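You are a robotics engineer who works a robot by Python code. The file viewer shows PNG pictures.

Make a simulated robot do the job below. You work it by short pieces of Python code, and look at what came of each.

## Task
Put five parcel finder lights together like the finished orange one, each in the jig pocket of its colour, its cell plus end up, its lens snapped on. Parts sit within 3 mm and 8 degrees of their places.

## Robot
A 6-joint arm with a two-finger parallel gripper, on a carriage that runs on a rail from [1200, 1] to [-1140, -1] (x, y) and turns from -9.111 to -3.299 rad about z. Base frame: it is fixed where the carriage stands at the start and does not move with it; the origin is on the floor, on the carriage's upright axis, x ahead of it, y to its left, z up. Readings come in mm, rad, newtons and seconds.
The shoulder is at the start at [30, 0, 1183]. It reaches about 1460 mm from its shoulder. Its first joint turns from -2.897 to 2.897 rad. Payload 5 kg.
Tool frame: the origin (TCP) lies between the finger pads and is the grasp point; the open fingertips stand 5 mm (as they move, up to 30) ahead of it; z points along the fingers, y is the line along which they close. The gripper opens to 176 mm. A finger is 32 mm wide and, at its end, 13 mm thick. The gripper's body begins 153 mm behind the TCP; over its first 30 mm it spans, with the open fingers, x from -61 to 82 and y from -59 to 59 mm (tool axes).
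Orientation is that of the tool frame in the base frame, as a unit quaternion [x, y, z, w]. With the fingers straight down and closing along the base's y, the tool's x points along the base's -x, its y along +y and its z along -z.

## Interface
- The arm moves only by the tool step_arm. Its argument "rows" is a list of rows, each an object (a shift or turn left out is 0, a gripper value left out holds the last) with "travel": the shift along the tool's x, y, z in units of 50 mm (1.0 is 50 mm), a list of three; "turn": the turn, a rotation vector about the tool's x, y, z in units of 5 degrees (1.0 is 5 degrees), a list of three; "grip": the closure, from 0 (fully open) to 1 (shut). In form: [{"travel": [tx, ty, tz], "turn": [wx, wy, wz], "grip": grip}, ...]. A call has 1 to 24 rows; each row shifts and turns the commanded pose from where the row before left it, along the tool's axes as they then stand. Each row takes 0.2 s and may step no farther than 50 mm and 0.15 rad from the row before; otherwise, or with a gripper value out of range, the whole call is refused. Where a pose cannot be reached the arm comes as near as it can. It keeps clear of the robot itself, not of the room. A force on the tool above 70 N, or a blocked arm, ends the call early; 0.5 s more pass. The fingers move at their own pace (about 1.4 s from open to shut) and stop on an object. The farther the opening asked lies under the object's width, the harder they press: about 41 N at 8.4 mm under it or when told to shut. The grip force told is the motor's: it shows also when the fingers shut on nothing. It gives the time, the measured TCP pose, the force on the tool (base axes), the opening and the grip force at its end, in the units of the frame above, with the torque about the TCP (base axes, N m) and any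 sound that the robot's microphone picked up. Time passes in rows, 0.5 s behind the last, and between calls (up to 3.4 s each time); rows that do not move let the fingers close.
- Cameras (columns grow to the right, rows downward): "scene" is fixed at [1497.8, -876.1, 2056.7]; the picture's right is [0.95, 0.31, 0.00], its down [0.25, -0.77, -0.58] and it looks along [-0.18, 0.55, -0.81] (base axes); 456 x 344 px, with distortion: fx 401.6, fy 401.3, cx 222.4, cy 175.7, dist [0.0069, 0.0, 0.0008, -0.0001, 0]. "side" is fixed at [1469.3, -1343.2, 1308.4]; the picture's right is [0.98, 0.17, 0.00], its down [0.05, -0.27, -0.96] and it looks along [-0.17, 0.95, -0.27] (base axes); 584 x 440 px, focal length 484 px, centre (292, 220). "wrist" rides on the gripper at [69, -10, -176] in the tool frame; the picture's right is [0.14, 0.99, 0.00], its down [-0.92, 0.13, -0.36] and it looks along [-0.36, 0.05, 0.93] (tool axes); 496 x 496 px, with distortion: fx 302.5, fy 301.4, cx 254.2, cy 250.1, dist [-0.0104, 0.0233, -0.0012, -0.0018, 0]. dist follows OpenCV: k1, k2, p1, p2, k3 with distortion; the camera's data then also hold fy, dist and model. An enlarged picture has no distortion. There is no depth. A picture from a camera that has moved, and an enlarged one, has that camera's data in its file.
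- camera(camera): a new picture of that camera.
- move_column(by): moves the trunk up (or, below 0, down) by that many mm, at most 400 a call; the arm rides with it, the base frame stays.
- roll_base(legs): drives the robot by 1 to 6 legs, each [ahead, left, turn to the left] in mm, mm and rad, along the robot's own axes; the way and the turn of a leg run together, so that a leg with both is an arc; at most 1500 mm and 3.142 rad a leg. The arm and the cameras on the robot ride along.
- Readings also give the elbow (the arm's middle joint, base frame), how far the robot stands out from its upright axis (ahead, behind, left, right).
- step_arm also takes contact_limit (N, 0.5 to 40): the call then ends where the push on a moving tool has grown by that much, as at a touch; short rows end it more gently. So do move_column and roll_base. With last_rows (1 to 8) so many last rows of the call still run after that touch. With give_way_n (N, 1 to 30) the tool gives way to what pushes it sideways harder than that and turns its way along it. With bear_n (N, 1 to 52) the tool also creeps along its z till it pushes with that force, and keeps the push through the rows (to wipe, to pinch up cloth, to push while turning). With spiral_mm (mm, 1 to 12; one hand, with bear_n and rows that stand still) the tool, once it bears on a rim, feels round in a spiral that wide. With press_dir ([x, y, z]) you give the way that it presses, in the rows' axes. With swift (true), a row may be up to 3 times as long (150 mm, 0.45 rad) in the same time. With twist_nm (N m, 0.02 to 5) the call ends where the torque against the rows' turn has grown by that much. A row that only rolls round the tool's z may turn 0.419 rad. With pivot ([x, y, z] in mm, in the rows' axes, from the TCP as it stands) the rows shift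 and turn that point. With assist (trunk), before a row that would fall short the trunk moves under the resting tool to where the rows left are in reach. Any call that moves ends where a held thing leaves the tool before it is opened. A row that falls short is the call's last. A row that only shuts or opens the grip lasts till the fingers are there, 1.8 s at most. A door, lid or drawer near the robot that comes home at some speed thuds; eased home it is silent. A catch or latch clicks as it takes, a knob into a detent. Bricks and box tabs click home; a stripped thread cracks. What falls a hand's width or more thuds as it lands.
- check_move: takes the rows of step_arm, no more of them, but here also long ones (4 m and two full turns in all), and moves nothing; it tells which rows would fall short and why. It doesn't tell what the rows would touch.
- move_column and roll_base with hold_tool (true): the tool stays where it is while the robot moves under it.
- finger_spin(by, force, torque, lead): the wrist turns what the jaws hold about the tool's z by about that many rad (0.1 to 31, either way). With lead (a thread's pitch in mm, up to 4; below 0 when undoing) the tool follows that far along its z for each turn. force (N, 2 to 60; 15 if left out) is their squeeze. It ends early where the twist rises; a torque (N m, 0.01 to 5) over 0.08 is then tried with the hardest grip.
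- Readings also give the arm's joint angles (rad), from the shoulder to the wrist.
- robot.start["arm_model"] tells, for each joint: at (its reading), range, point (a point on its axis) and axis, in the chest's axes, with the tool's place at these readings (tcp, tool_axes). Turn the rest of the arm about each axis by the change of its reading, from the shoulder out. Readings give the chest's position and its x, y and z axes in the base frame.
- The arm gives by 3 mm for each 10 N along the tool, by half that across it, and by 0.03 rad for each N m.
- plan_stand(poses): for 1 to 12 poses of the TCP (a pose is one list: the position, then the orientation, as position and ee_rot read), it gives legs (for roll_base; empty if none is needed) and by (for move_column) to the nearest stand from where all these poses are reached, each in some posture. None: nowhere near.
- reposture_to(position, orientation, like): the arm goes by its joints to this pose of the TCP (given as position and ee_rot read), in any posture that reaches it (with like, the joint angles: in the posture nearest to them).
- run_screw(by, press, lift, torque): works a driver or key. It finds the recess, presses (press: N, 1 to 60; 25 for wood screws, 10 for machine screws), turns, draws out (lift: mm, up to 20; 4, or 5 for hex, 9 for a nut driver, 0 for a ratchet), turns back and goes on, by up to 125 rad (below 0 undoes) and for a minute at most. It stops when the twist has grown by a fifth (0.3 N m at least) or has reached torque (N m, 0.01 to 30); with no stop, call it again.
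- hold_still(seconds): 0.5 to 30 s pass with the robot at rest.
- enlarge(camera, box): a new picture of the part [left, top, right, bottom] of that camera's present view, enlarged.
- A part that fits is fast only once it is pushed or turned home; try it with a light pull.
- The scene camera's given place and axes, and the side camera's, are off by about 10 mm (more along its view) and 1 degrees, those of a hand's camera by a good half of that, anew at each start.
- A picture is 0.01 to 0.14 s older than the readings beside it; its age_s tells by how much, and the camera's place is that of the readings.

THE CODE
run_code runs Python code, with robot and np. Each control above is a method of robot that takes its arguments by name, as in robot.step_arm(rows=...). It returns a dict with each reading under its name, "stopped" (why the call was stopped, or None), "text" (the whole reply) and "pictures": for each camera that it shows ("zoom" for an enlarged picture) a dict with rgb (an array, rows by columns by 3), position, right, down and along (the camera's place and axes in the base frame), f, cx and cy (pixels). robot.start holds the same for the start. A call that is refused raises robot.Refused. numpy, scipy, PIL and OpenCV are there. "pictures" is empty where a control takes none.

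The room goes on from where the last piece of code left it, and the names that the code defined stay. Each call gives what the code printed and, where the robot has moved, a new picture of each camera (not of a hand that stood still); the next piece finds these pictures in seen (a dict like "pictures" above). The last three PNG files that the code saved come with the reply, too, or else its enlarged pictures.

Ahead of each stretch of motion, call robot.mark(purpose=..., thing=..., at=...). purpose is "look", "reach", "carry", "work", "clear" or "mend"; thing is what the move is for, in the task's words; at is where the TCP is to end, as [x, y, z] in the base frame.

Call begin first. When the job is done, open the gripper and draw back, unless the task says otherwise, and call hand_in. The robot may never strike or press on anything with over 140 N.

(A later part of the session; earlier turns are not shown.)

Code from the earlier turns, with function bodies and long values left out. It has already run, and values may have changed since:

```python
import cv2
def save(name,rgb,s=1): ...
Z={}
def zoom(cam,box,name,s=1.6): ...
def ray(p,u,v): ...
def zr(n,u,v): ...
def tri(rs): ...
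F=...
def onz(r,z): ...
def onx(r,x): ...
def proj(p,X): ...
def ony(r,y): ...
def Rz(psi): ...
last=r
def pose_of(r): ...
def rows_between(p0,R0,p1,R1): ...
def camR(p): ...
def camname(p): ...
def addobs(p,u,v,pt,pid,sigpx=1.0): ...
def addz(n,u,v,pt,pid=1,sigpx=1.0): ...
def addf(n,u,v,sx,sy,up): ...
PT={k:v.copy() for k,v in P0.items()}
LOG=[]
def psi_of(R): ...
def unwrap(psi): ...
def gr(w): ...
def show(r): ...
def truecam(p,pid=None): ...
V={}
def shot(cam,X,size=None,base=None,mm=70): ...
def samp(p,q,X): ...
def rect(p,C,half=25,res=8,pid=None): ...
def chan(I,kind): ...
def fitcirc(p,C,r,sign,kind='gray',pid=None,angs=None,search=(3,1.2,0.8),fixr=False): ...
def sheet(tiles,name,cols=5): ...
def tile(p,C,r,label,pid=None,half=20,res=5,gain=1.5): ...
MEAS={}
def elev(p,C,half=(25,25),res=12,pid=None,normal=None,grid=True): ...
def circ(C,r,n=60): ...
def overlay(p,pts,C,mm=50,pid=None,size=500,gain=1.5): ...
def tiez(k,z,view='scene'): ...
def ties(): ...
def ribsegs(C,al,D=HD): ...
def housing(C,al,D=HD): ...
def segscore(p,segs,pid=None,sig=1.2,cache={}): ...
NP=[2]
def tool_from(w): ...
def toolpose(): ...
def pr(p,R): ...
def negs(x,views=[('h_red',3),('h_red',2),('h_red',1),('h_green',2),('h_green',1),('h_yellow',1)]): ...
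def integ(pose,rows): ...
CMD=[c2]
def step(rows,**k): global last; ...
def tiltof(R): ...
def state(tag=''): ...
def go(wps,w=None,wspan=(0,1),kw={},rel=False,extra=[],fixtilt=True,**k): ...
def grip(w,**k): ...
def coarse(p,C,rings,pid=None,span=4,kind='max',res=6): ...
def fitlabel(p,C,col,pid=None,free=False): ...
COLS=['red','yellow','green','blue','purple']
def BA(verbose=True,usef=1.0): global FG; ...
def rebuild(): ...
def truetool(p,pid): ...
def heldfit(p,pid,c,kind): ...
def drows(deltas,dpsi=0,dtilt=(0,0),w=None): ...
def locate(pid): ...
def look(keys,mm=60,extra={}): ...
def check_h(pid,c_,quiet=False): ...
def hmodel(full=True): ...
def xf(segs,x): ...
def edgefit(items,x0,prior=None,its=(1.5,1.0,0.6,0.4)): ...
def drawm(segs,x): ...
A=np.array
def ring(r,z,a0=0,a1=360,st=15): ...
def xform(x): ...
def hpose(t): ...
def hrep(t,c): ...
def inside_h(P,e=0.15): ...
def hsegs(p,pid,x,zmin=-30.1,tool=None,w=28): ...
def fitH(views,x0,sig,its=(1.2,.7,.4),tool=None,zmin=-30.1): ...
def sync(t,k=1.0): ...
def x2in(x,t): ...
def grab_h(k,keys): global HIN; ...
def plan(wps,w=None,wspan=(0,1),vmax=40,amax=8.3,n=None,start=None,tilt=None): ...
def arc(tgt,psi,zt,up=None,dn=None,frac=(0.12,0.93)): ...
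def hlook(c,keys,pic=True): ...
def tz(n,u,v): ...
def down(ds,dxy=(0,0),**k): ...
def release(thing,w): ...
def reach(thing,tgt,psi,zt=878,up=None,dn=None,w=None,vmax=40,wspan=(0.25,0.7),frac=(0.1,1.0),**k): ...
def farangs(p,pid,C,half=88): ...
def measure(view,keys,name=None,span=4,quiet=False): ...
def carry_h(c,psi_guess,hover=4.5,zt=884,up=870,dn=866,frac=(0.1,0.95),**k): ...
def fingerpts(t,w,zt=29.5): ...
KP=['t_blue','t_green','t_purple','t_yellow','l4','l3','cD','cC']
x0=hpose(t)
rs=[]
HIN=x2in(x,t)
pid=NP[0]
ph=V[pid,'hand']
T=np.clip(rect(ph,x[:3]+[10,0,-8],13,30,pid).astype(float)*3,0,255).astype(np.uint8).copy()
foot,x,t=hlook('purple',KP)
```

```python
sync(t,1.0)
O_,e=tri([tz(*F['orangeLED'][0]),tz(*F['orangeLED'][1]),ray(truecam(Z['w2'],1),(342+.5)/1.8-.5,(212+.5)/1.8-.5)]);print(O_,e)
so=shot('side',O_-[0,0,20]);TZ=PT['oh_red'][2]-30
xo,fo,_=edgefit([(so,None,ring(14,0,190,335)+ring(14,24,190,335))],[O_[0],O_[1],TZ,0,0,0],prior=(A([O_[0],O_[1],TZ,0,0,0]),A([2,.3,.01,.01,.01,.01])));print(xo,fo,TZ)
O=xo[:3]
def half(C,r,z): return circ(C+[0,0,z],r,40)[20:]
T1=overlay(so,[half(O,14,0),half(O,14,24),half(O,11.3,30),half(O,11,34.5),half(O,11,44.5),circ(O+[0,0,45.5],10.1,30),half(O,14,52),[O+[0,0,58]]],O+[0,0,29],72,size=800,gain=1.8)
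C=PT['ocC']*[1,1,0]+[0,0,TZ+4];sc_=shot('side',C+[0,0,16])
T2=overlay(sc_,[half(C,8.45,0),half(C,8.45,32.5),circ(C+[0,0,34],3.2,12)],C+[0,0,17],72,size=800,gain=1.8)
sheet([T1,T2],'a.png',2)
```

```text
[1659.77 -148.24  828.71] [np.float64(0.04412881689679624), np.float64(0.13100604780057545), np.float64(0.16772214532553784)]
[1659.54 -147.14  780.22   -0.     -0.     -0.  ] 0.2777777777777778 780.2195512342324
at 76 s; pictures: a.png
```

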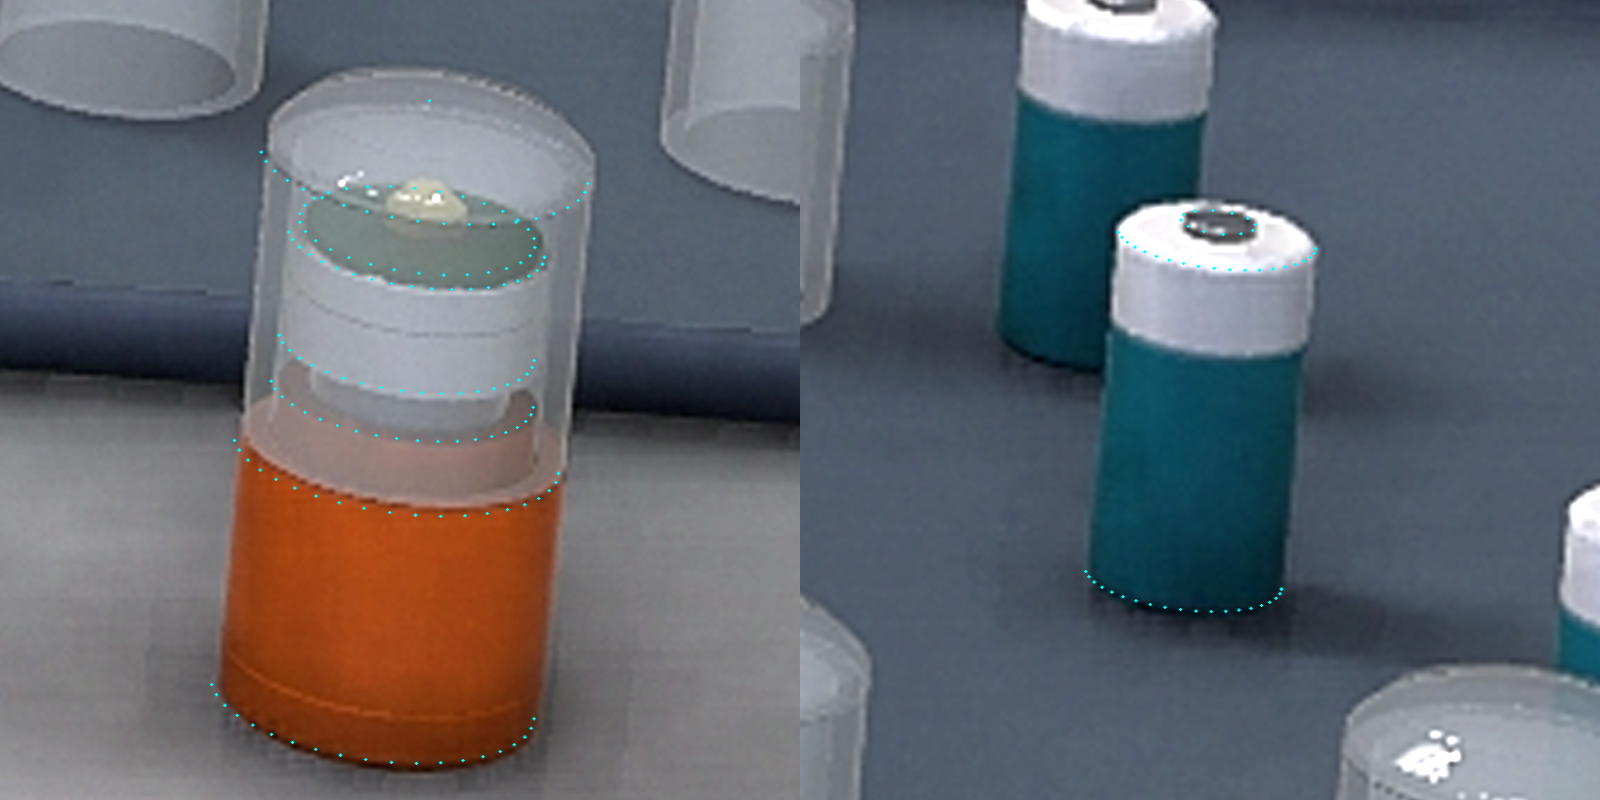

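```python
for c in COLS: PT['oh_S'+c]=PT['op_'+c]+[0,0,20.05]
JZ=PT['op_blue'][2];NZ=JZ+20.05
release('purple housing',37)
h=PT['ocD'];zg=h[2]-6.5+30.1
r=reach('cell',[h[0],h[1],zg+0.3],30,zt=880,up=868,dn=868,vmax=32,w=26)
ks=['cD','cC','cE','cB','l4','l3','l5']
pid=look(ks);measure(pid,ks,'m.png');t=truetool(V[pid,'hand'],pid);pr(*t);print('cell top in tool',t[1].inv().apply(h-t[0]))
SK=['h_S'+c for c in COLS]
for k in SK:
    for cam in ('scene','side'): V[cam,k]=shot(cam,PT['o'+k])
measure('scene',SK,'ms.png',span=1.5);measure('side',SK,span=1.5)
```

```text
t 76.8 pos [1545.2, -76.9, 837.4] psi 15.98 F [-1.2, 0.5, 0.0] M [-0.01, 0.0, 0.02] w 37.2 gf 0.3 stop None j [0.126, 0.822, 0.0, 1.948, -0.002, 0.379, -0.389]
    ['mean force: [-0.04, 0.14, -0.05]', "joints allow a turn about the tool's z of: [3.316, -2.618]"]
t 79.8 pos [1735.0, 28.5, 840.8] psi 29.91 F [-0.5, -0.2, -0.3] M [-0.02, -0.02, -0.01] w 26.3 gf 0.0 stop None j [-0.014, 0.984, 0.0, 1.457, 0.002, 0.7, -0.49]
    ["joints allow a turn about the tool's z of: [3.491, -2.443]"]
   rest [1736.58   29.86  840.6 ] psi 29.88 tilt [-0.48 -0.39] | minus cmd [ 1.08 -0.24 -0.04] [-0.48 -0.4  -2.14]
   err [ 1.08 -0.24 -0.04] -0.12 13 rows
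  located 34 n 4 rot [ 0.91 -2.88 -0.9 ] shift [-1.71  0.17  0.89] max res 0.10 []
34 cD d [0.21 0.22] r 8.45 rms 0.02 inl 0.56
34 cC d [0.05 0.12] r 8.45 rms 0.03 inl 1.00
34 cE d [1.28 0.97] r 8.45 rms 0.17 inl 0.46
34 cB d [ 0.02 -0.04] r 8.45 rms 0.06 inl 1.00
34 l4 d [ 0.03 -0.02] r 10.15 rms 0.03 inl 0.96
34 l3 d [-0.06  0.07] r 10.19 rms 0.05 inl 1.00
  tool [1735.4    30.14  841.69] psi 29.83 tilt mrad [ 0.43 -3.27]
cell top in tool [ 0.01 -0.05 24.95]
scene h_Sred d [-0.33 -0.43] r 8.75 rms 0.06 inl 1.00
scene h_Syellow d [ 0.75 -0.3 ] r 8.74 rms 0.05 inl 1.00
scene h_Sgreen d [0.05 0.38] r 8.75 rms 0.05 inl 1.00
scene h_Sblue d [0.75 0.27] r 8.73 rms 0.04 inl 1.00
scene h_Spurple d [0.33 0.35] r 8.73 rms 0.04 inl 1.00
side h_Sred d [-0.42 -0.33] r 8.81 rms 0.13 inl 0.68
side h_Syellow d [ 0.69 -0.47] r 8.79 rms 0.12 inl 0.83
side h_Sgreen d [0.03 0.24] r 8.76 rms 0.13 inl 0.88
side h_Sblue d [0.7  0.07] r 8.78 rms 0.11 inl 0.94
side h_Spurple d [0.29 0.23] r 8.77 rms 0.14 inl 0.90
at 80 s; pictures: scene, wrist, side, m.png, ms.png
```

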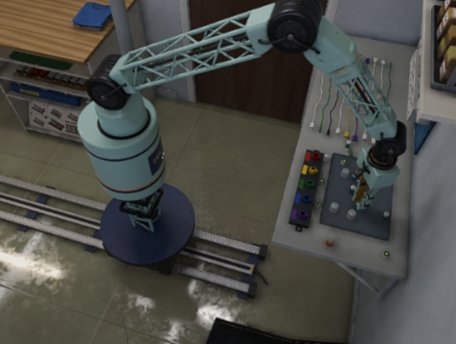

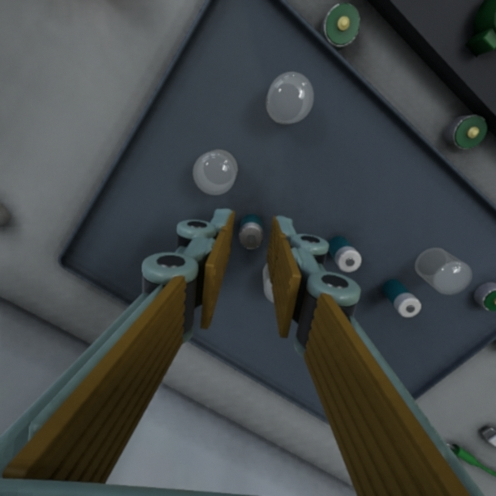

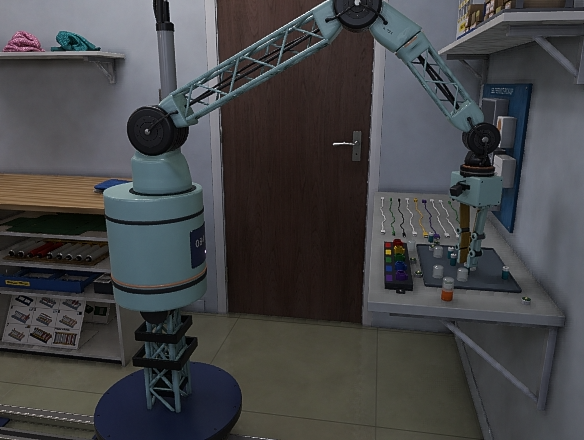

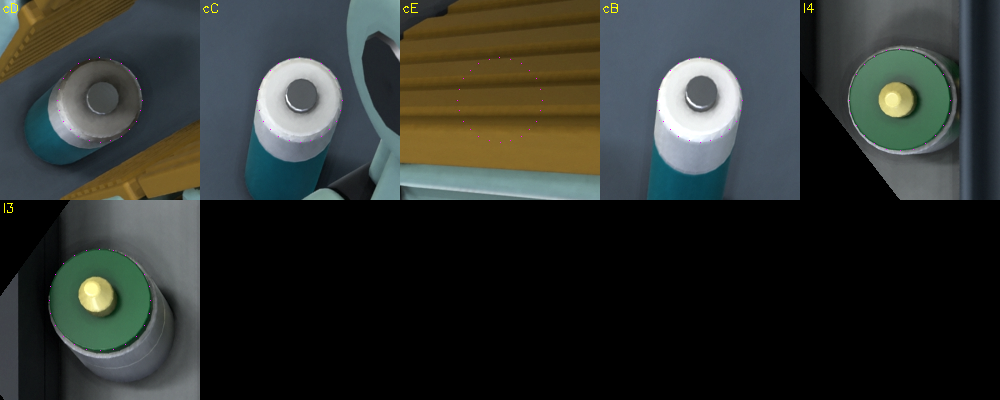

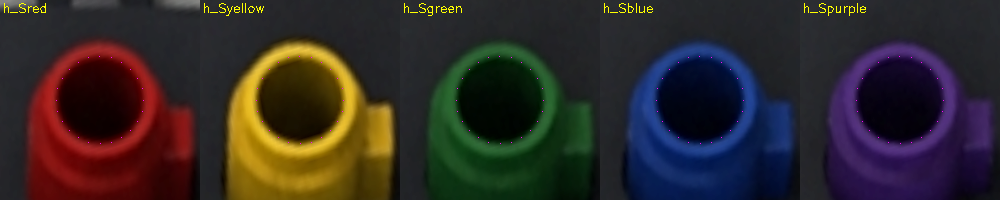

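```python
for k in SK:
    X,e=tri([ray(truecam(V[cam,k]),*MEAS[cam,k][0]) for cam in ('scene','side')]);print(k,X-PT['op_'+k[3:]],end='; ')
    PT['o'+k]=onz(ray(truecam(V['scene',k]),*MEAS['scene',k][0]),NZ)
print()
# round parts: origin at the bottom centre; solids (r_in,r_out,z0,z1); edges (kind,r,z..,side)
PART={'cell':dict(solids=[(0,8.4,0,32.5),(0,3.2,32.5,34)],rings=[(8.45,32.4,'far'),(8.45,24.5,'near'),(8.3,0.1,'near'),(3.2,34,'far')],sil=[(8.4,1,24),(8.47,25,32)]),
      'hous':dict(solids=[(0,14,0,24),(8.8,11.3,23,30)],rings=[(8.78,30,'all'),(11.3,30,'all'),(14,24,'all')],sil=[])}
def inside(part,P,e=0.15):
    r=np.hypot(P[...,0],P[...,1]);z=P[...,2];m=np.zeros(r.shape,bool)
    for ri,ro,z0,z1 in PART[part]['solids']: m|=(r<ro-e)&(r>=(ri+e if ri else 0))&(z>z0+e)&(z<z1-e)
    return m
def psegs(part,p,pid,x,tool=None,w=17,occ=[],zmin=-1,own=True):
    o,R=xform(np.array(x,float));c=R.inv().apply(truecam(p,pid)['position']-o);d=np.hypot(*c[:2]);a0=np.degrees(np.arctan2(c[1],c[0]));S=[]
    for r,z,side in PART[part]['rings']:
        st=10 if r>5 else 30
        lo,hi={'far':(a0+100,a0+260),'near':(a0-80,a0+80),'all':(a0,a0+360)}[side]
        a=np.radians(np.arange(lo,hi+.1,st));P=np.stack([r*np.cos(a),r*np.sin(a),z+0*a],-1)*[1/np.cos(np.radians(st/2))]*1;P[:,2]=z;S+=list(zip(P[:-1],P[1:]))
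    for r,z0,z1 in PART[part]['sil']:
        for s in (1,-1):
            a=np.radians(a0)+s*np.arccos(min(1,r/d));zs=np.linspace(z0,z1,max(2,int((z1-z0)/2.6)+1))
            S+=[(A([r*np.cos(a),r*np.sin(a),za]),A([r*np.cos(a),r*np.sin(a),zb])) for za,zb in zip(zs[:-1],zs[1:])]
    keep=[]
    for a,b in S:
        m=(a+b)/2;u=(c-m)/np.linalg.norm(c-m);P=m+np.arange(0.5,110,.3)[:,None]*u
        if m[2]<zmin or (own and inside(part,P).any()): continue
        W=o+R.apply(P)
        if tool is not None:
            T=tool[1].inv().apply(W-tool[0])
            if ((np.abs(T[:,0])<17.7)&(np.abs(T[:,1])>w/2-0.6)&(np.abs(T[:,1])<w/2+15)&(T[:,2]<30.8)).any(): continue
        if any(inside(pp,xform(A(xx,float))[1].inv().apply(W-xx[:3]),e=-0.6).any() for pp,xx in occ): continue
        keep.append((a,b))
    return keep
def fitP(part,views,x0,sig,its=(1.0,.6,.4),**k):
    x=np.array(x0,float)
    for rep in range(2):
        items=[(p,pid,psegs(part,p,pid,x,**k)) for p,pid in views]
        x,f,n=edgefit(items,x,prior=(np.array(x0,float),np.array(sig)),its=its if rep==0 else its[1:])
    return x,f,items
def grab(part,x0,keys,wask,dz=0,dxy=(0,0),pic='b.png',its=(1.2,.7,.4)):
    global HIN
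    rows=(drows([[dxy[0],dxy[1],dz]]) if dz or any(dxy) else [])+[{'grip':gr(wask)}]
    r=step(rows);pid=look(keys);ph=V[pid,'hand'];t=truetool(ph,pid);pr(*t)
    x0=np.array(x0,float);c=t[1].inv().apply(x0[:3]-t[0]);c[1]=-0.08;x0[:2]=(t[0]+t[1].apply(c))[:2]
    x,f,items=fitP(part,[(ph,pid)],x0,[2,2,.05,1,1,.01],tool=t,w=r['grip_width'],its=its);HIN=x2in(x,t)
    print('  held',x[:3]-x0[:3],x[3:5],'inl %.2f'%f,'foot in tool',HIN[0])
    sheet([overlay(ph,drawm(items[0][2],x),x[:3]+[0,0,PART[part]['solids'][0][3]/2],45,pid,size=600,gain=1.8)],pic,1);return x,t
sync(t,0.5)
x,t=grab('cell',[*(PT['ocD']-[0,0,32.5]),0,0,0],['cC','cB','l4','l3'],8.6,dz=-1.2)
```

```text
h_Sred [-0.38 -0.46 20.09]; h_Syellow [ 0.73 -0.23 19.97]; h_Sgreen [ 0.05  0.44 19.98]; h_Sblue [ 0.73  0.34 19.95]; h_Spurple [ 0.32  0.39 19.99]; 
t 80.8 pos [1736.6, 28.4, 839.0] psi 29.91 F [0.7, -0.3, -0.3] M [0.0, 0.01, 0.01] w 16.7 gf 33.9 stop None j [-0.014, 0.986, 0.0, 1.457, 0.002, 0.696, -0.49]
    ["joints allow a turn about the tool's z of: [3.491, -2.443]"]
  located 35 n 4 rot [-0.05 -3.04 -0.09] shift [-0.64 -0.81 -0.93] max res 0.07 []
  tool [1735.52   30.06  839.49] psi 29.80 tilt mrad [ 0.63 -3.41]
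  held [-0.04  0.38  0.01] [0.46 0.42] inl 0.88 foot in tool [ 0.03  0.27 55.24]
at 81 s; pictures: scene, wrist, side, b.png
```

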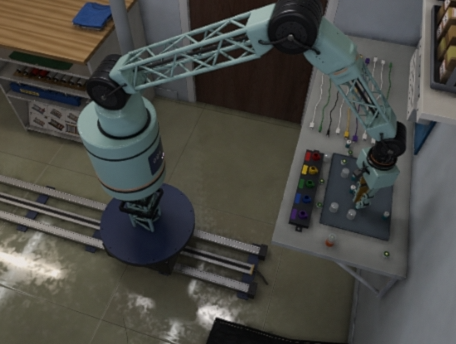

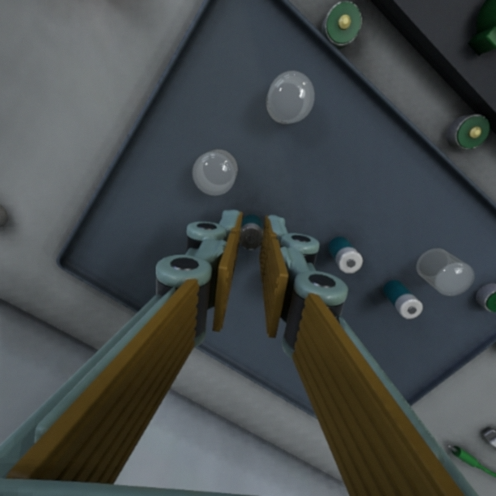

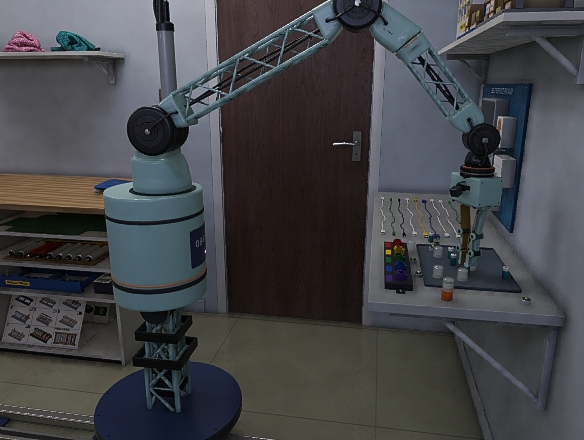

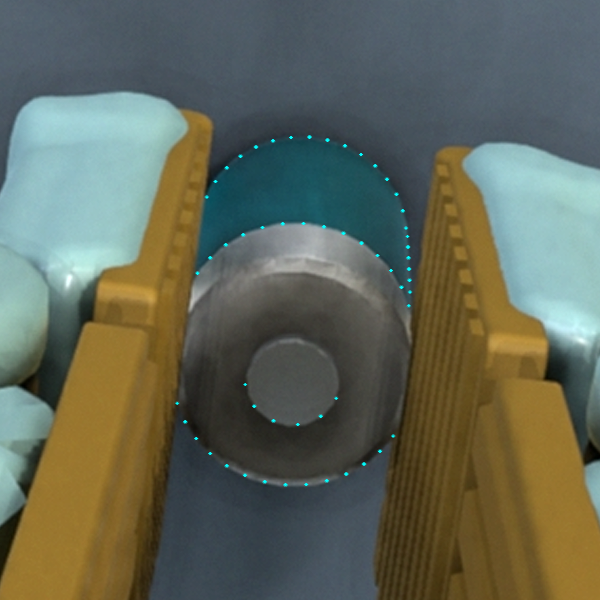

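```python
def carry(thing,C,psi,hover,zt,up,dn,depth,**k):
    tgt=np.array(C)+[0,0,hover]-Rz(psi).apply(HIN[0])
    robot.mark(purpose='carry',thing=thing,at=[float(tgt[0]),float(tgt[1]),float(tgt[2]-hover-depth)])
    fr=k.pop('frac',(0.05,0.95))
    return go(arc(tgt,psi,zt,up=up,dn=dn,frac=fr),**k)
def landmarks(c,skip=()):
    i=COLS.index(c);ks=['t_'+d for j,d in enumerate(COLS) if abs(j-i)<=2]
    return ks+[k for k in FREE if k not in skip and np.linalg.norm((PT['o'+k]-PT['op_'+c])[:2])<215]
FREE=['l1','l2','l3','l4','l5','cA','cB','cC','cE']
def clook(c,pic=True,useside=True):
    global HIN
    pid=look(landmarks(c));ph=V[pid,'hand'];t=truetool(ph,pid);x0=hpose(t);pr(*t);print('  minus cmd',t[0]-CMD[0][0])
    H0=np.r_[PT['oh_S'+c]-[0,0,30],0,0,0];zmin=max(-1,NZ-x0[2]+.5);w=last['grip_width']
    x,f,items=fitP('cell',[(ph,pid)],x0,[1,1,.05,1,1,.01],tool=t,w=w,zmin=zmin,its=(.8,.5,.4))
    sd=shot('side',PT['oh_S'+c]+[0,0,8])
    if useside:
        xs,fs,its_=fitP('cell',[(ph,pid),(sd,None)],x,[1,1,1,1,1,.01],tool=t,w=w,zmin=zmin,its=(.7,.5,.35),occ=[('hous',H0)] if zmin>0 else [])
        print('  with side view',xs[:3]-x[:3],xs[3:5],'inl %.2f'%fs);x=xs
    xh,fh,ih=fitP('hous',[(ph,pid)],H0,[.5,.5,.02,.01,.01,.01],tool=t,w=w,occ=[('cell',x)],its=(.6,.4,.3))
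    foot=x[:3]-(xh[:3]+[0,0,30])
    print('  housing vs map',(xh-H0)[:2],'inl %.2f n %d'%(fh,len(ih[0][2])),'| foot',foot,'tilt',x[3:5],'slip',(x-x0)[:3],'inl %.2f'%f)
    if pic: sheet([overlay(ph,drawm(items[0][2],x)+drawm(ih[0][2],xh),x[:3]+[0,0,10],50,pid,size=500,gain=2),overlay(sd,drawm(psegs('cell',sd,None,x,tool=t,w=w,zmin=zmin),x)+[circ(xh[:3]+[0,0,30],8.8,30)],x[:3]+[0,0,8],50,gain=2,size=500)],'a.png',2)
    HIN=x2in(x,t)
    return foot,x,t
sync(t,0.5)
carry('cell for the purple light',PT['oh_Spurple'],0,4.5,897,890,890,26,vmax=34)
foot,x,t=clook('purple')
```

```text
t 83.5 pos [1545.8, -77.5, 878.3] psi 0.34 F [0.3, 0.4, 0.2] M [0.01, -0.01, 0.02] w 16.7 gf 33.9 stop None j [0.126, 0.766, 0.0, 1.948, -0.003, 0.431, -0.113]
    ["joints allow a turn about the tool's z of: [3.142, -2.793]"]
   rest [1547.02  -78.17  877.93] psi 0.40 tilt [-3.18  3.46] | minus cmd [ 1.76 -1.17  0.01] [-3.17  3.47  7.04]
   err [ 1.76 -1.17  0.01] 0.40 12 rows
  located 36 n 4 rot [ 0.46  0.15 -0.85] shift [-1.23  0.52 -0.26] max res 0.02 []
  tool [1545.77  -77.63  877.66] psi 0.35 tilt mrad [-2.72  3.62]
  minus cmd [ 0.5  -0.63 -0.26]
  with side view [ 0.08  0.02 -0.34] [-0.45  0.65] inl 0.90
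  housing vs map [0.13 0.07] inl 0.91 n 34 | foot [ 0.06 -1.11  3.92] tilt [-0.45  0.65] slip [-0.11 -0.26 -0.32] inl 0.96
at 84 s; pictures: scene, wrist, side, a.png
```

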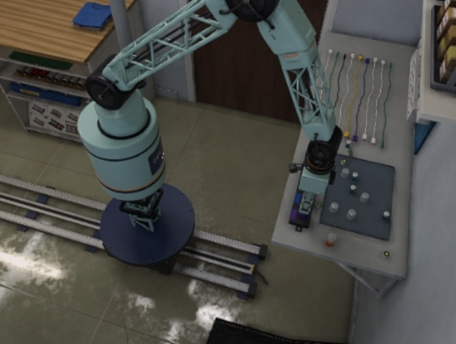

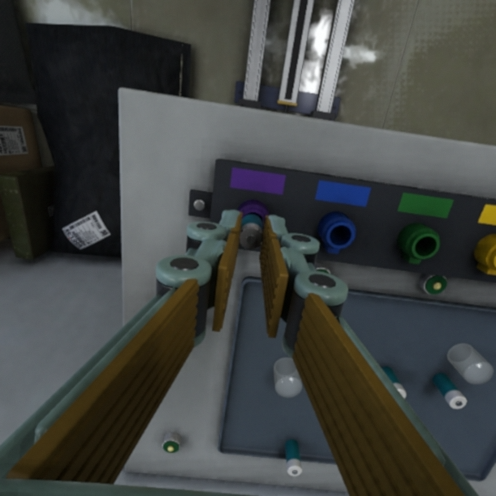

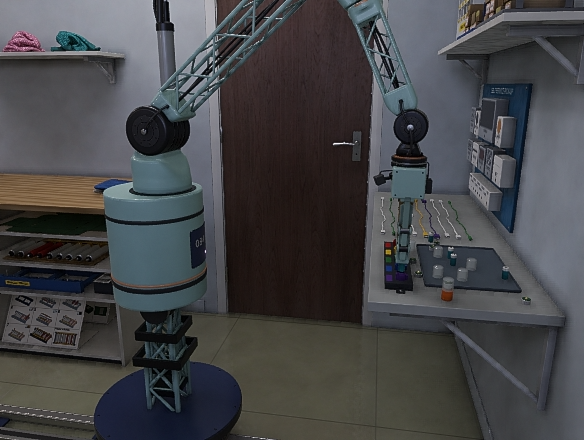

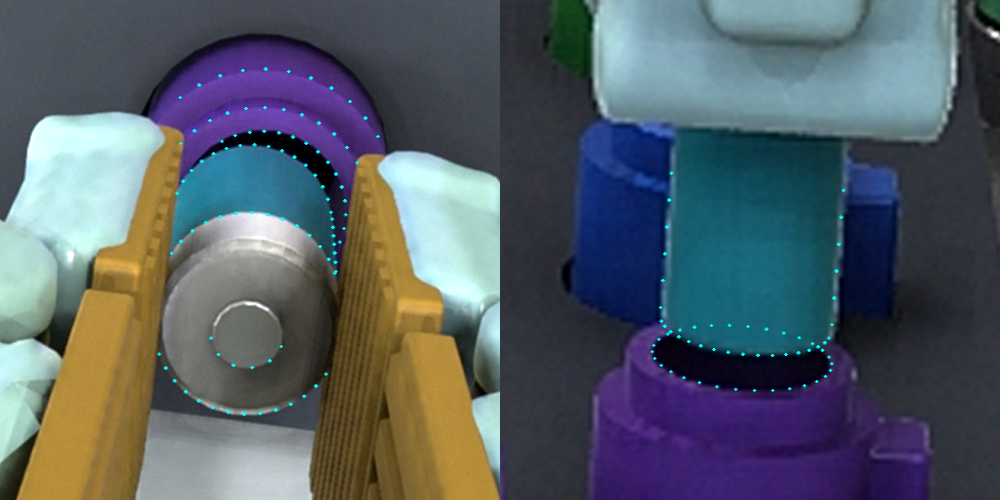

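```python
sync(t,0.4)
step(drows([[0,0.68,-1.4],[0,0,-1.1],[0,0,-0.6]]))
foot,x,t=clook('purple',useside=False)
```

```text
t 84.6 pos [1545.5, -77.3, 873.7] psi 0.34 F [-0.1, -0.9, 0.0] M [0.01, 0.01, 0.01] w 16.7 gf 34.1 stop None j [0.126, 0.771, 0.0, 1.948, -0.003, 0.426, -0.115]
    ["joints allow a turn about the tool's z of: [3.142, -2.793]"]
  located 37 n 4 rot [-0.29  0.   -0.5 ] shift [ 0.01  0.09 -0.34] max res 0.02 []
  tool [1545.86  -77.71  873.5 ] psi 0.37 tilt mrad [-0.88  5.01]
  minus cmd [ 0.4  -1.14 -1.22]
  housing vs map [ 0.2  -0.19] inl 0.92 n 24 | foot [-0.58 -0.91 -0.23] tilt [-1.14  1.73] slip [-0.59 -0.09  0.01] inl 0.92
at 85 s; pictures: scene, wrist, side, a.png
```

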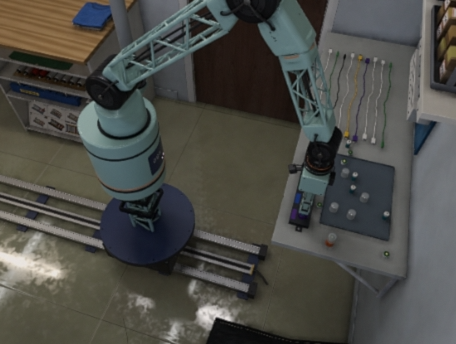

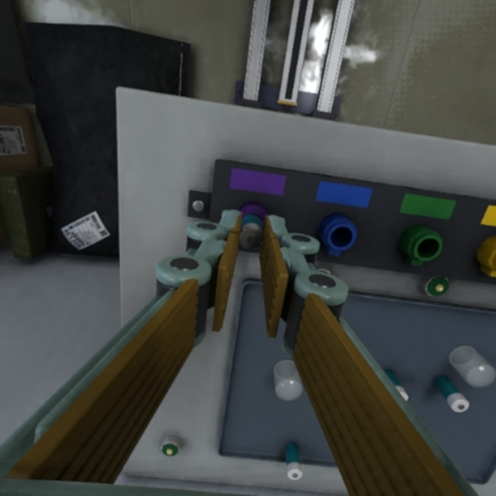

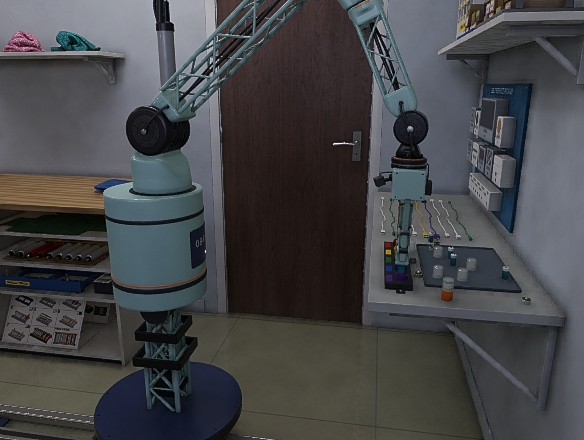

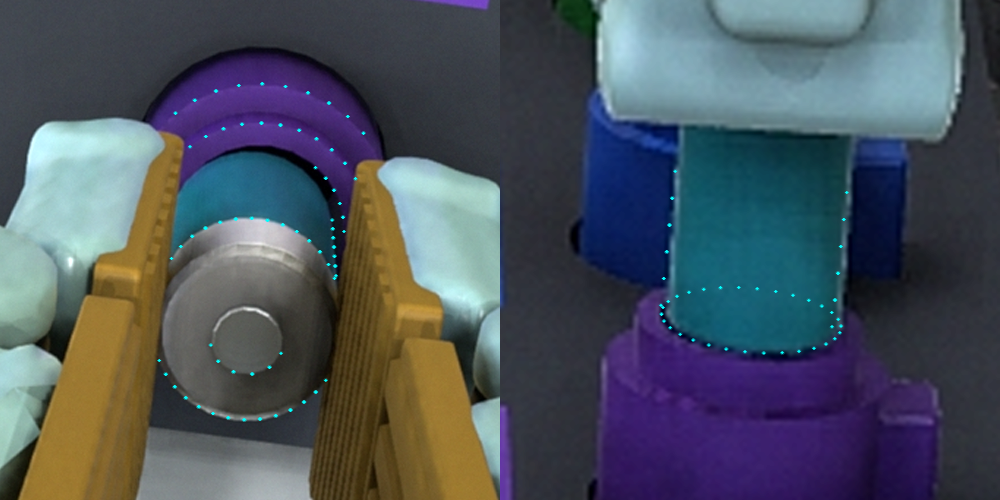

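```python
def clook(c,pic=True,useside=True,refit=True):
    global HIN
    pid=look(landmarks(c));ph=V[pid,'hand'];t=truetool(ph,pid);x0=hpose(t);pr(*t);print('  minus cmd',t[0]-CMD[0][0])
    H0=np.r_[PT['oh_S'+c]-[0,0,30],0,0,0];zmin=-1 if x0[2]>NZ-1 else NZ-x0[2]+.5;w=last['grip_width']
    x,f,items=fitP('cell',[(ph,pid)],x0,[1,1,.05,1,1,.01] if refit else [.05,.05,.05,.1,.1,.01],tool=t,w=w,zmin=zmin,its=(.8,.5,.4) if refit else (.3,.3))
    sd=shot('side',PT['oh_S'+c]+[0,0,8])
    if useside and refit:
        xs,fs,its_=fitP('cell',[(ph,pid),(sd,None)],x,[1,1,1,1,1,.01],tool=t,w=w,zmin=zmin,its=(.7,.5,.35),occ=[('hous',H0)] if zmin>0 else [])
        print('  with side view',xs[:3]-x[:3],xs[3:5],'inl %.2f'%fs);x=xs
    if not refit: x=x0
    xh,fh,ih=fitP('hous',[(ph,pid)],H0,[.5,.5,.02,.01,.01,.01],tool=t,w=w,occ=[('cell',x)],its=(.6,.4,.3))
    foot=x[:3]-(xh[:3]+[0,0,30])
    print('  housing vs map',(xh-H0)[:2],'inl %.2f n %d'%(fh,len(ih[0][2])),'| foot',foot,'tilt',x[3:5],'slip',(x-x0)[:3],'inl %.2f'%f)
    if pic: sheet([overlay(ph,drawm(items[0][2],x)+drawm(ih[0][2],xh),x[:3]+[0,0,10-min(0,foot[2])],50,pid,size=500,gain=2),overlay(sd,drawm(psegs('cell',sd,None,x,tool=t,w=w,zmin=zmin),x)+[circ(xh[:3]+[0,0,30],8.8,30)],x[:3]+[0,0,8-min(0,foot[2])],50,gain=2,size=500)],'a.png',2)
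    HIN=x2in(x,t)
    return foot,x,t
t36=truetool(V[36,'hand'],36);HIN=x2in(np.r_[PT['oh_Spurple']+[.13+.06,.07-1.11,3.92],-.45,.65,0],t36)
step(drows([[0,0.4,0.4]]))
foot,x,t=clook('purple',refit=False)
```

```text
t 85.4 pos [1545.4, -76.9, 874.0] psi 0.34 F [0.3, -0.6, -0.5] M [0.05, 0.04, 0.03] w 16.7 gf 34.3 stop None j [0.126, 0.77, 0.0, 1.948, -0.003, 0.426, -0.113]
    ["joints allow a turn about the tool's z of: [3.142, -2.793]"]
  located 38 n 4 rot [-0.5   0.08 -0.42] shift [ 0.04  0.17 -0.2 ] max res 0.04 []
  tool [1545.83  -77.24  873.72] psi 0.39 tilt mrad [-1.03  5.36]
  minus cmd [ 0.37 -1.07 -1.4 ]
  housing vs map [ 0.17 -0.2 ] inl 1.00 n 26 | foot [-0.02 -0.35 -0.02] tilt [-0.35  0.75] slip [0. 0. 0.] inl 0.98
at 85 s; pictures: scene, wrist, side, a.png
```

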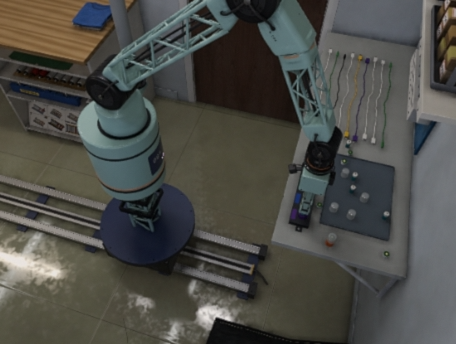

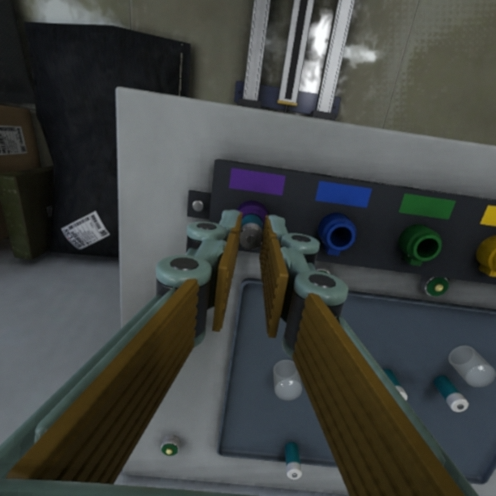

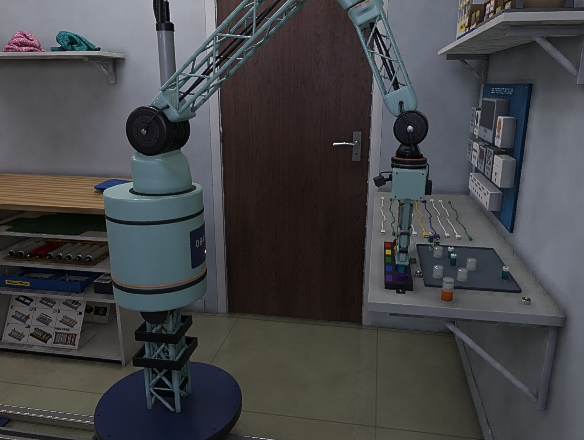

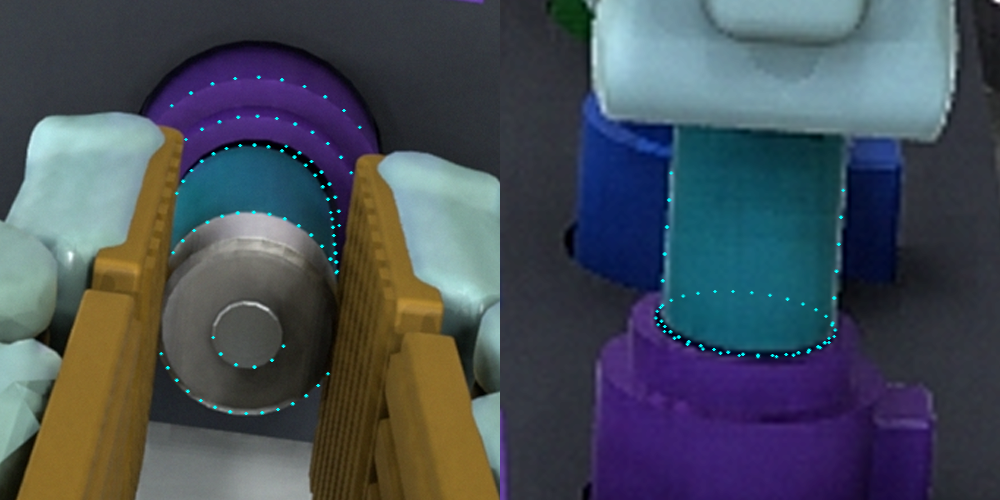

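```python
def feed(total,dxy=(0,0),head=(.15,.4,.6,.9,1.6,2.8),tail=(2.5,1.2,.6),vmax=4.6,lim=3.0,**k):
    rest=total-sum(head)-sum(tail);m=max(0,int(np.ceil(rest/vmax)))
    ds=np.array(list(head)+[rest/m]*m+list(tail)) if m else np.array(list(head)+list(tail))*total/(sum(head)+sum(tail))
    return down(ds,dxy,contact_limit=lim,**k)
r=feed(HIN[0][2]-30.1-0.9+foot[2],(0,0.25))
foot,x,t=clook('purple',refit=False)
```

```text
t 88.0 pos [1545.4, -77.3, 850.2] psi 0.34 F [0.0, -0.3, 0.2] M [0.0, 0.02, -0.03] w 16.7 gf 34.0 stop None j [0.126, 0.803, 0.0, 1.95, -0.003, 0.393, -0.113]
    ["joints allow a turn about the tool's z of: [3.142, -2.793]"]
  located 39 n 4 rot [-0.19 -0.23 -1.91] shift [ 0.23 -0.63  0.96] max res 0.02 []
  tool [1545.92  -76.83  849.82] psi 0.37 tilt mrad [-1.45  4.72]
  minus cmd [ 0.46 -0.91 -0.76]
  housing vs map [ 0.27 -0.17] inl 0.72 n 28 | foot [  0.02  -0.   -23.92] tilt [-0.38  0.71] slip [0. 0. 0.] inl 0.97
at 88 s; pictures: scene, wrist, side, a.png
```

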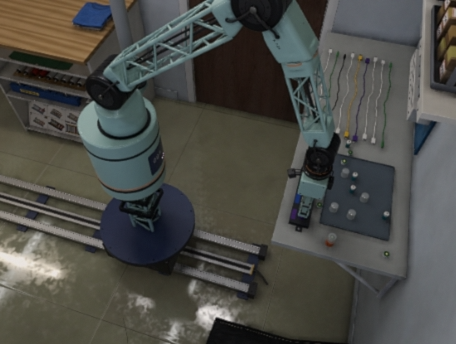

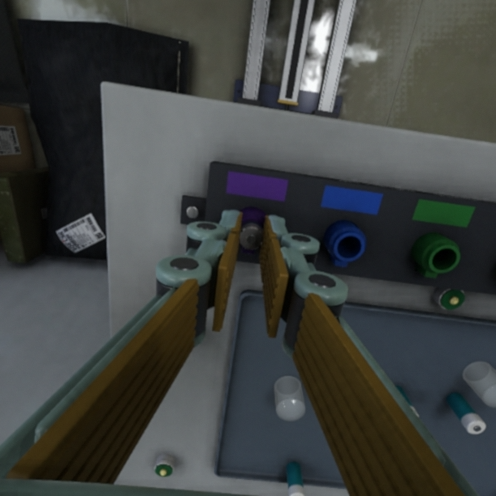

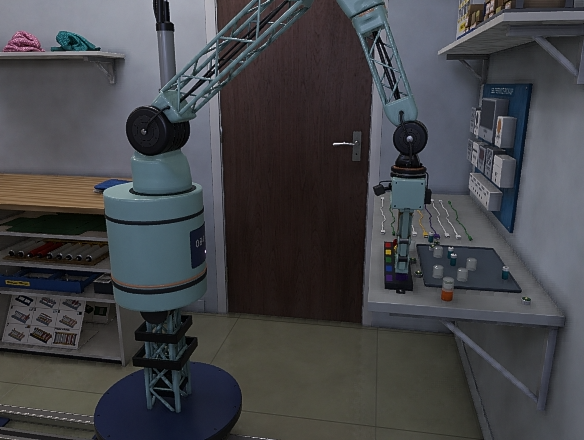

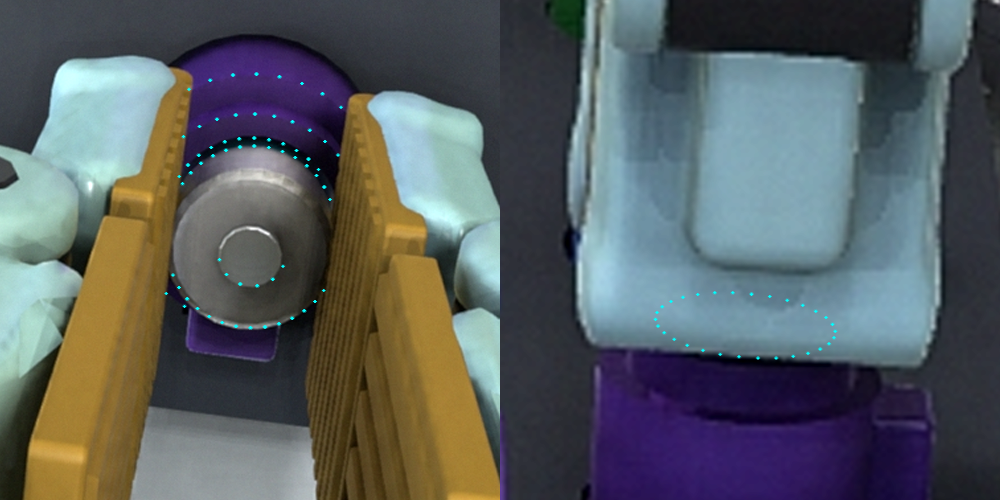

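```python
def seated_cell(c,pic='s.png'):
    C=PT['oh_S'+c];sd=shot('side',C);sc=shot('scene',C);H0=np.r_[C-[0,0,30],0,0,0];best=None
    for dz in (-26,-24):
        x,f,items=fitP('cell',[(sd,None),(sc,None)],[*(C+[0,0,dz]),0,0,0],[.5,.5,3,.01,.01,.01],occ=[('hous',H0)],zmin=25.5)
        if best is None or f>best[1]: best=(x,f,items)
    x,f,items=best;print('  cell in',c,': top over neck',x[:3]+[0,0,32.5]-C,'inl %.2f'%f)
    sheet([overlay(p,drawm(s,x),C,45,size=400,gain=1.6) for p,_,s in items],pic,2);return x
def reach_cell(k,psi,keys,**kw):
    h=PT['o'+k];zg=h[2]-6.5+30.1
    reach('cell',[h[0],h[1],zg],psi,**dict(dict(zt=880,up=870,dn=868,vmax=36),**kw))
    pid=look(keys+[k]);t=truetool(V[pid,'hand'],pid);pr(*t);c=t[1].inv().apply(h-t[0]);print('  cell top in tool',c);sync(t,0.4);return c,t
sync(t,0.5)
release('cell in the purple light',26)
FREE.remove('cE')
c,t=reach_cell('cE',0,['cC','cB','l5'])
xs=seated_cell('purple')
```

```text
t 89.0 pos [1545.4, -77.2, 850.4] psi 0.11 F [0.4, -0.1, 0.9] M [-0.02, 0.01, -0.02] w 25.8 gf 0.2 stop None j [0.126, 0.803, 0.0, 1.951, 0.0, 0.387, -0.112]
    ['mean force: [-0.18, 0.01, -0.14]', "joints allow a turn about the tool's z of: [3.142, -2.793]"]
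t 92.2 pos [1836.8, 12.2, 842.0] psi 0.11 F [1.0, 0.1, -0.1] M [-0.04, 0.05, -0.02] w 25.8 gf 0.0 stop None j [0.005, 1.119, 0.0, 1.11, 0.0, 0.915, 0.009]
    ["joints allow a turn about the tool's z of: [2.967, -2.967]"]
   rest [1836.02   11.94  841.08] psi 0.01 tilt [-0.41  1.59] | minus cmd [-0.38 -2.33  0.75] [-0.4   1.59  0.18]
   err [-0.38 -2.33  0.75] 0.01 14 rows
  located 40 n 2 rot [0.49 0.07 1.65] shift [-0.21  0.72  0.67] max res 0.01 []
  tool [1835.79   12.86  841.76] psi 0.11 tilt mrad [0.09 1.66]
  cell top in tool [-0.66  1.41 25.02]
  cell in purple : top over neck [ 0.32 -0.77  8.93] inl 0.76
at 92 s; pictures: scene, wrist, side, s.png
```

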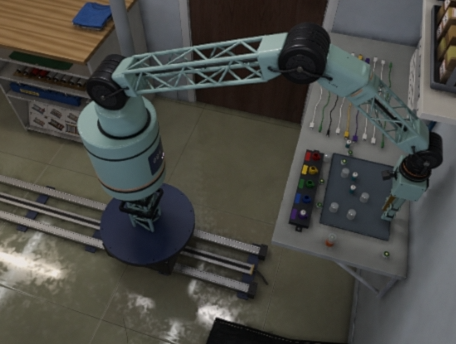

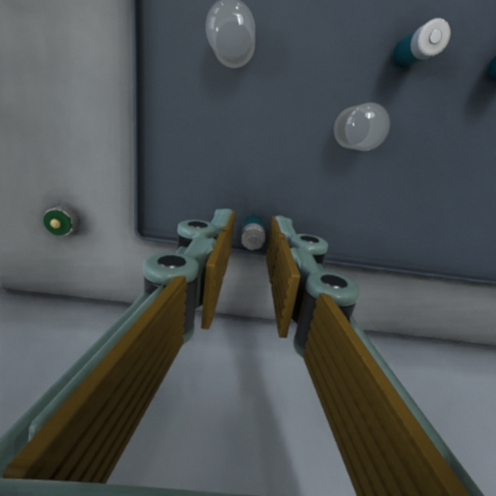

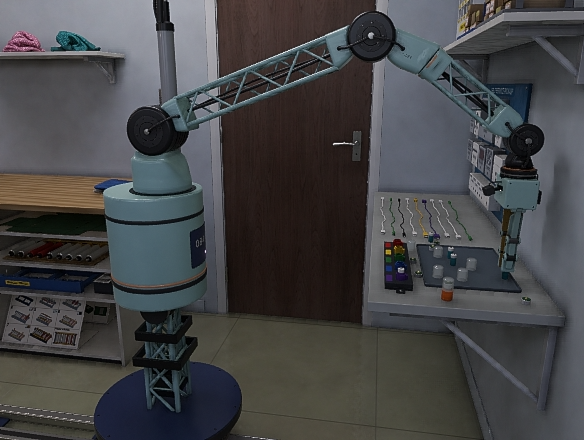

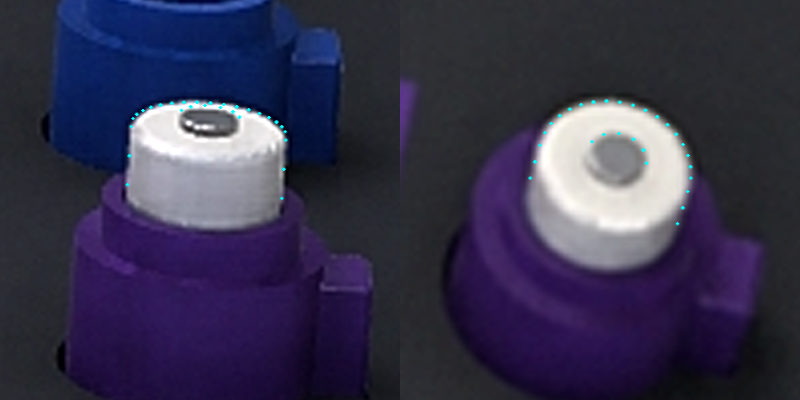

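```python
def fix_grab_cell(k,c,t,keys):
    d=t[1].apply([0,c[1]+0.08,0]);dz=-(c[2]-23.4)
    if abs(c[1])<0.7: d*=0
    if abs(dz)<0.9: dz=0
    return grab('cell',[*(PT['o'+k]-[0,0,32.5]),0,0,0],keys,8.6,dz=dz*0.85,dxy=d[:2]*0.8)
x,t=fix_grab_cell('cE',c,t,['cC','cB','l5'])
assert abs(last['grip_width']-16.7)<1
sync(t,0.4)
carry('cell for the blue light',PT['oh_Sblue'],0,5,899,890,892,24,vmax=38)
foot,x,t=clook('blue')
```

```text
t 93.1 pos [1835.7, 12.8, 840.8] psi 0.11 F [0.0, 0.8, -0.9] M [0.02, 0.01, 0.0] w 17.0 gf 33.3 stop None j [0.003, 1.121, 0.0, 1.108, 0.0, 0.913, 0.01]
    ["joints allow a turn about the tool's z of: [2.967, -2.967]"]
  located 41 n 2 rot [0.5  0.54 0.33] shift [-0.89  0.45 -0.28] max res 0.00 []
  tool [1836.28   14.71  840.49] psi 0.11 tilt mrad [-2.1  0.1]
  held [ 0.06 -0.06  0.02] [-0.4   0.28] inl 0.89 foot in tool [-0.19 -0.14 56.24]
t 95.4 pos [1627.2, 0.0, 898.9] psi -0.23 F [-0.3, -0.9, 0.7] M [0.01, -0.1, -0.01] w 7.2 gf 0.1 stop stopped in row 10: the held thing left the tool; the commanded pose is now the measured one j [0.019, 0.799, 0.0, 1.772, 0.005, 0.553, -0.002]
    ["joints allow a turn about the tool's z of: [2.967, -2.967]", 'stopped in row 10: the held thing left the tool; the commanded pose is now the measured one']
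   rest [1626.97    0.96  898.71] psi -0.31 tilt [  3.66 -17.75] | minus cmd [81.6   5.63 19.28] [  3.71 -17.74  -5.47]
   err [81.6   5.63 19.28] -0.31 13 rows
  located 42 n 7 rot [-1.6  -1.41 -1.27] shift [ 0.45  0.01 -0.33] max res 0.03 []
  tool [1627.67    0.6   898.46] psi -0.38 tilt mrad [  2.04 -19.16]
  minus cmd [82.31  5.27 19.04]
  with side view [ 0.31  4.18 -1.49] [-1.3  -0.33] inl 0.64
Traceback (most recent call last):
  File "code64", line 11, in clook
    xh,fh,ih=fitP('hous',[(ph,pid)],H0,[.5,.5,.02,.01,.01,.01],tool=t,w=w,occ=[('cell',x)],its=(.6,.4,.3))
             ~~~~^^^^^^^^^^^^^^^^^^^^^^^^^^^^^^^^^^^^^^^^^^^^^^^^^^^^^^^^^^^^^^^^^^^^^^^^^^^^^^^^^^^^^^^^^
  File "code61", line 37, in fitP
    x,f,n=edgefit(items,x,prior=(np.array(x0,float),np.array(sig)),its=its if rep==0 else its[1:])
          ~~~~~~~^^^^^^^^^^^^^^^^^^^^^^^^^^^^^^^^^^^^^^^^^^^^^^^^^^^^^^^^^^^^^^^^^^^^^^^^^^^^^^^^^
  File "code29", line 37, in edgefit
    s=least_squares(f,x,loss='cauchy',f_scale=max(1,sr*2));x=s.x
  File "code29", line 34, in f
    X=x[:3]+Rot.from_euler('xyz',x[3:],degrees=True).apply(Ms)
            ~~~~~~~~~~~~~~~~~~~~~~~~~~~~~~~~~~~~~~~~~~~~~~^^^^
ValueError: Expected input of shape (3,) or (P, 3), got (0,).
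at 95 s; pictures: scene, wrist, side, b.png
```

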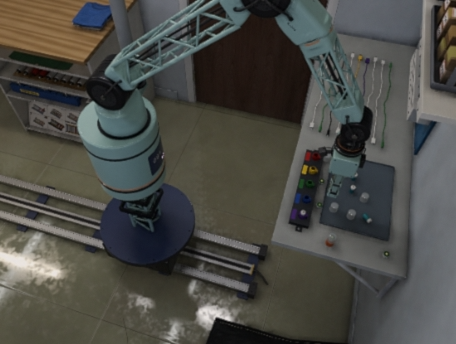

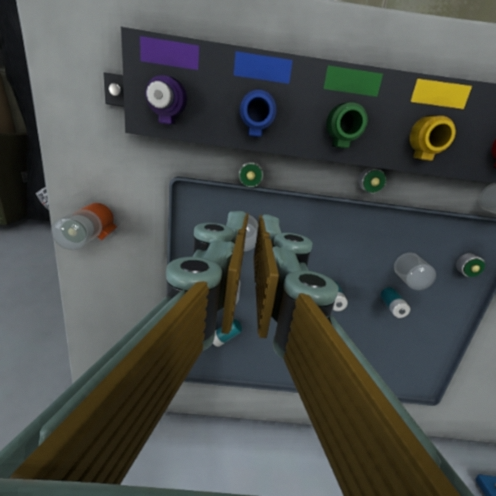

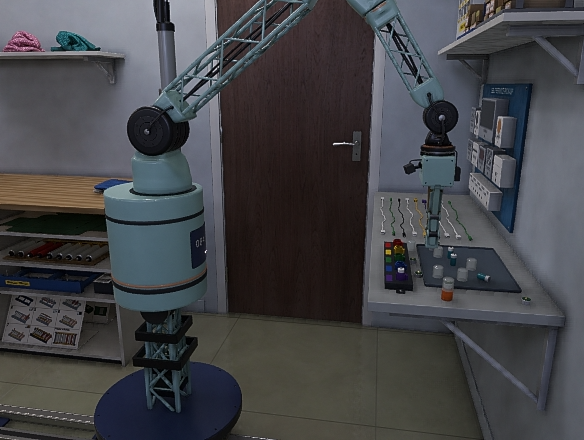

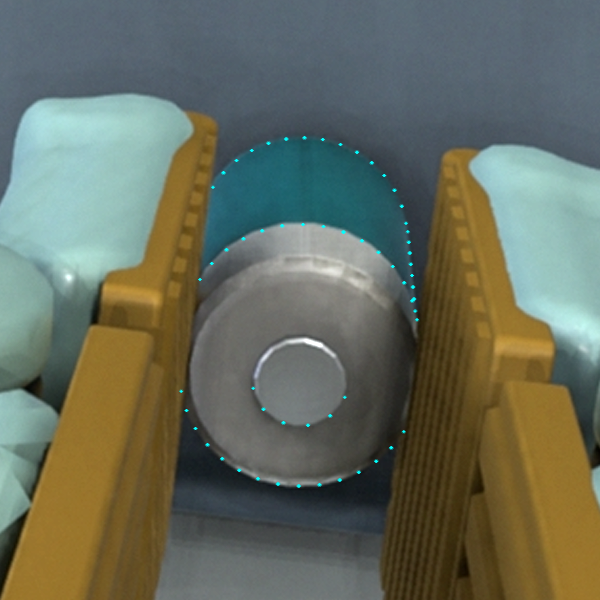

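```python
t=truetool(V[42,'hand'],42);CMD[0]=t
TF=TZ+4
G=onz(ray(truecam(V[42,'base'],42),226,335),TF+8.4);print(G)
pw=shot('wrist',G,base=V[42,'base'],mm=90);ps_=shot('side',G);pc=shot('scene',G)
sheet([overlay(pw,[],G,90,42,size=500),overlay(ps_,[],G,130,size=500),overlay(pc,[],G,170,size=500)],'a.png',3)
print(LOG[-1]['text'])
zoom('scene',[320,160,400,250],'c5',2.1)
```

```text
[1778.29   -9.49  792.62]
time: 95.4
position: [1627.2, 0.0, 898.9]
ee_rot: [0.002, 1.0, 0.001, 0.01]
wrist_force: [-0.3, -0.9, 0.7]
moment: [0.01, -0.1, -0.01]
grip_width: 7.2
grip_force: 0.1
joint angles: [0.019, 0.799, 0.0, 1.772, 0.005, 0.553, -0.002]
elbow: [1330.0, 2.1, 1601.7]
joints allow a turn about the tool's z of: [2.967, -2.967]
trunk travel left (down, up): [-150.0, 200.0]
robot x, y, heading: [805.2, 0.0, 0.018]
stands out: [883.0, 2175.0, 339.0, 247.0]
chest position: [801.8, 0.5, 1181.7]
chest axes: [[0.9999, 0.0161, 0.0008], [-0.0161, 0.9999, 0.0001], [-0.0008, -0.0001, 1.0]]
stopped in row 10: the held thing left the tool; the commanded pose is now the measured one
at 95 s; pictures: a.png, c5.png
```

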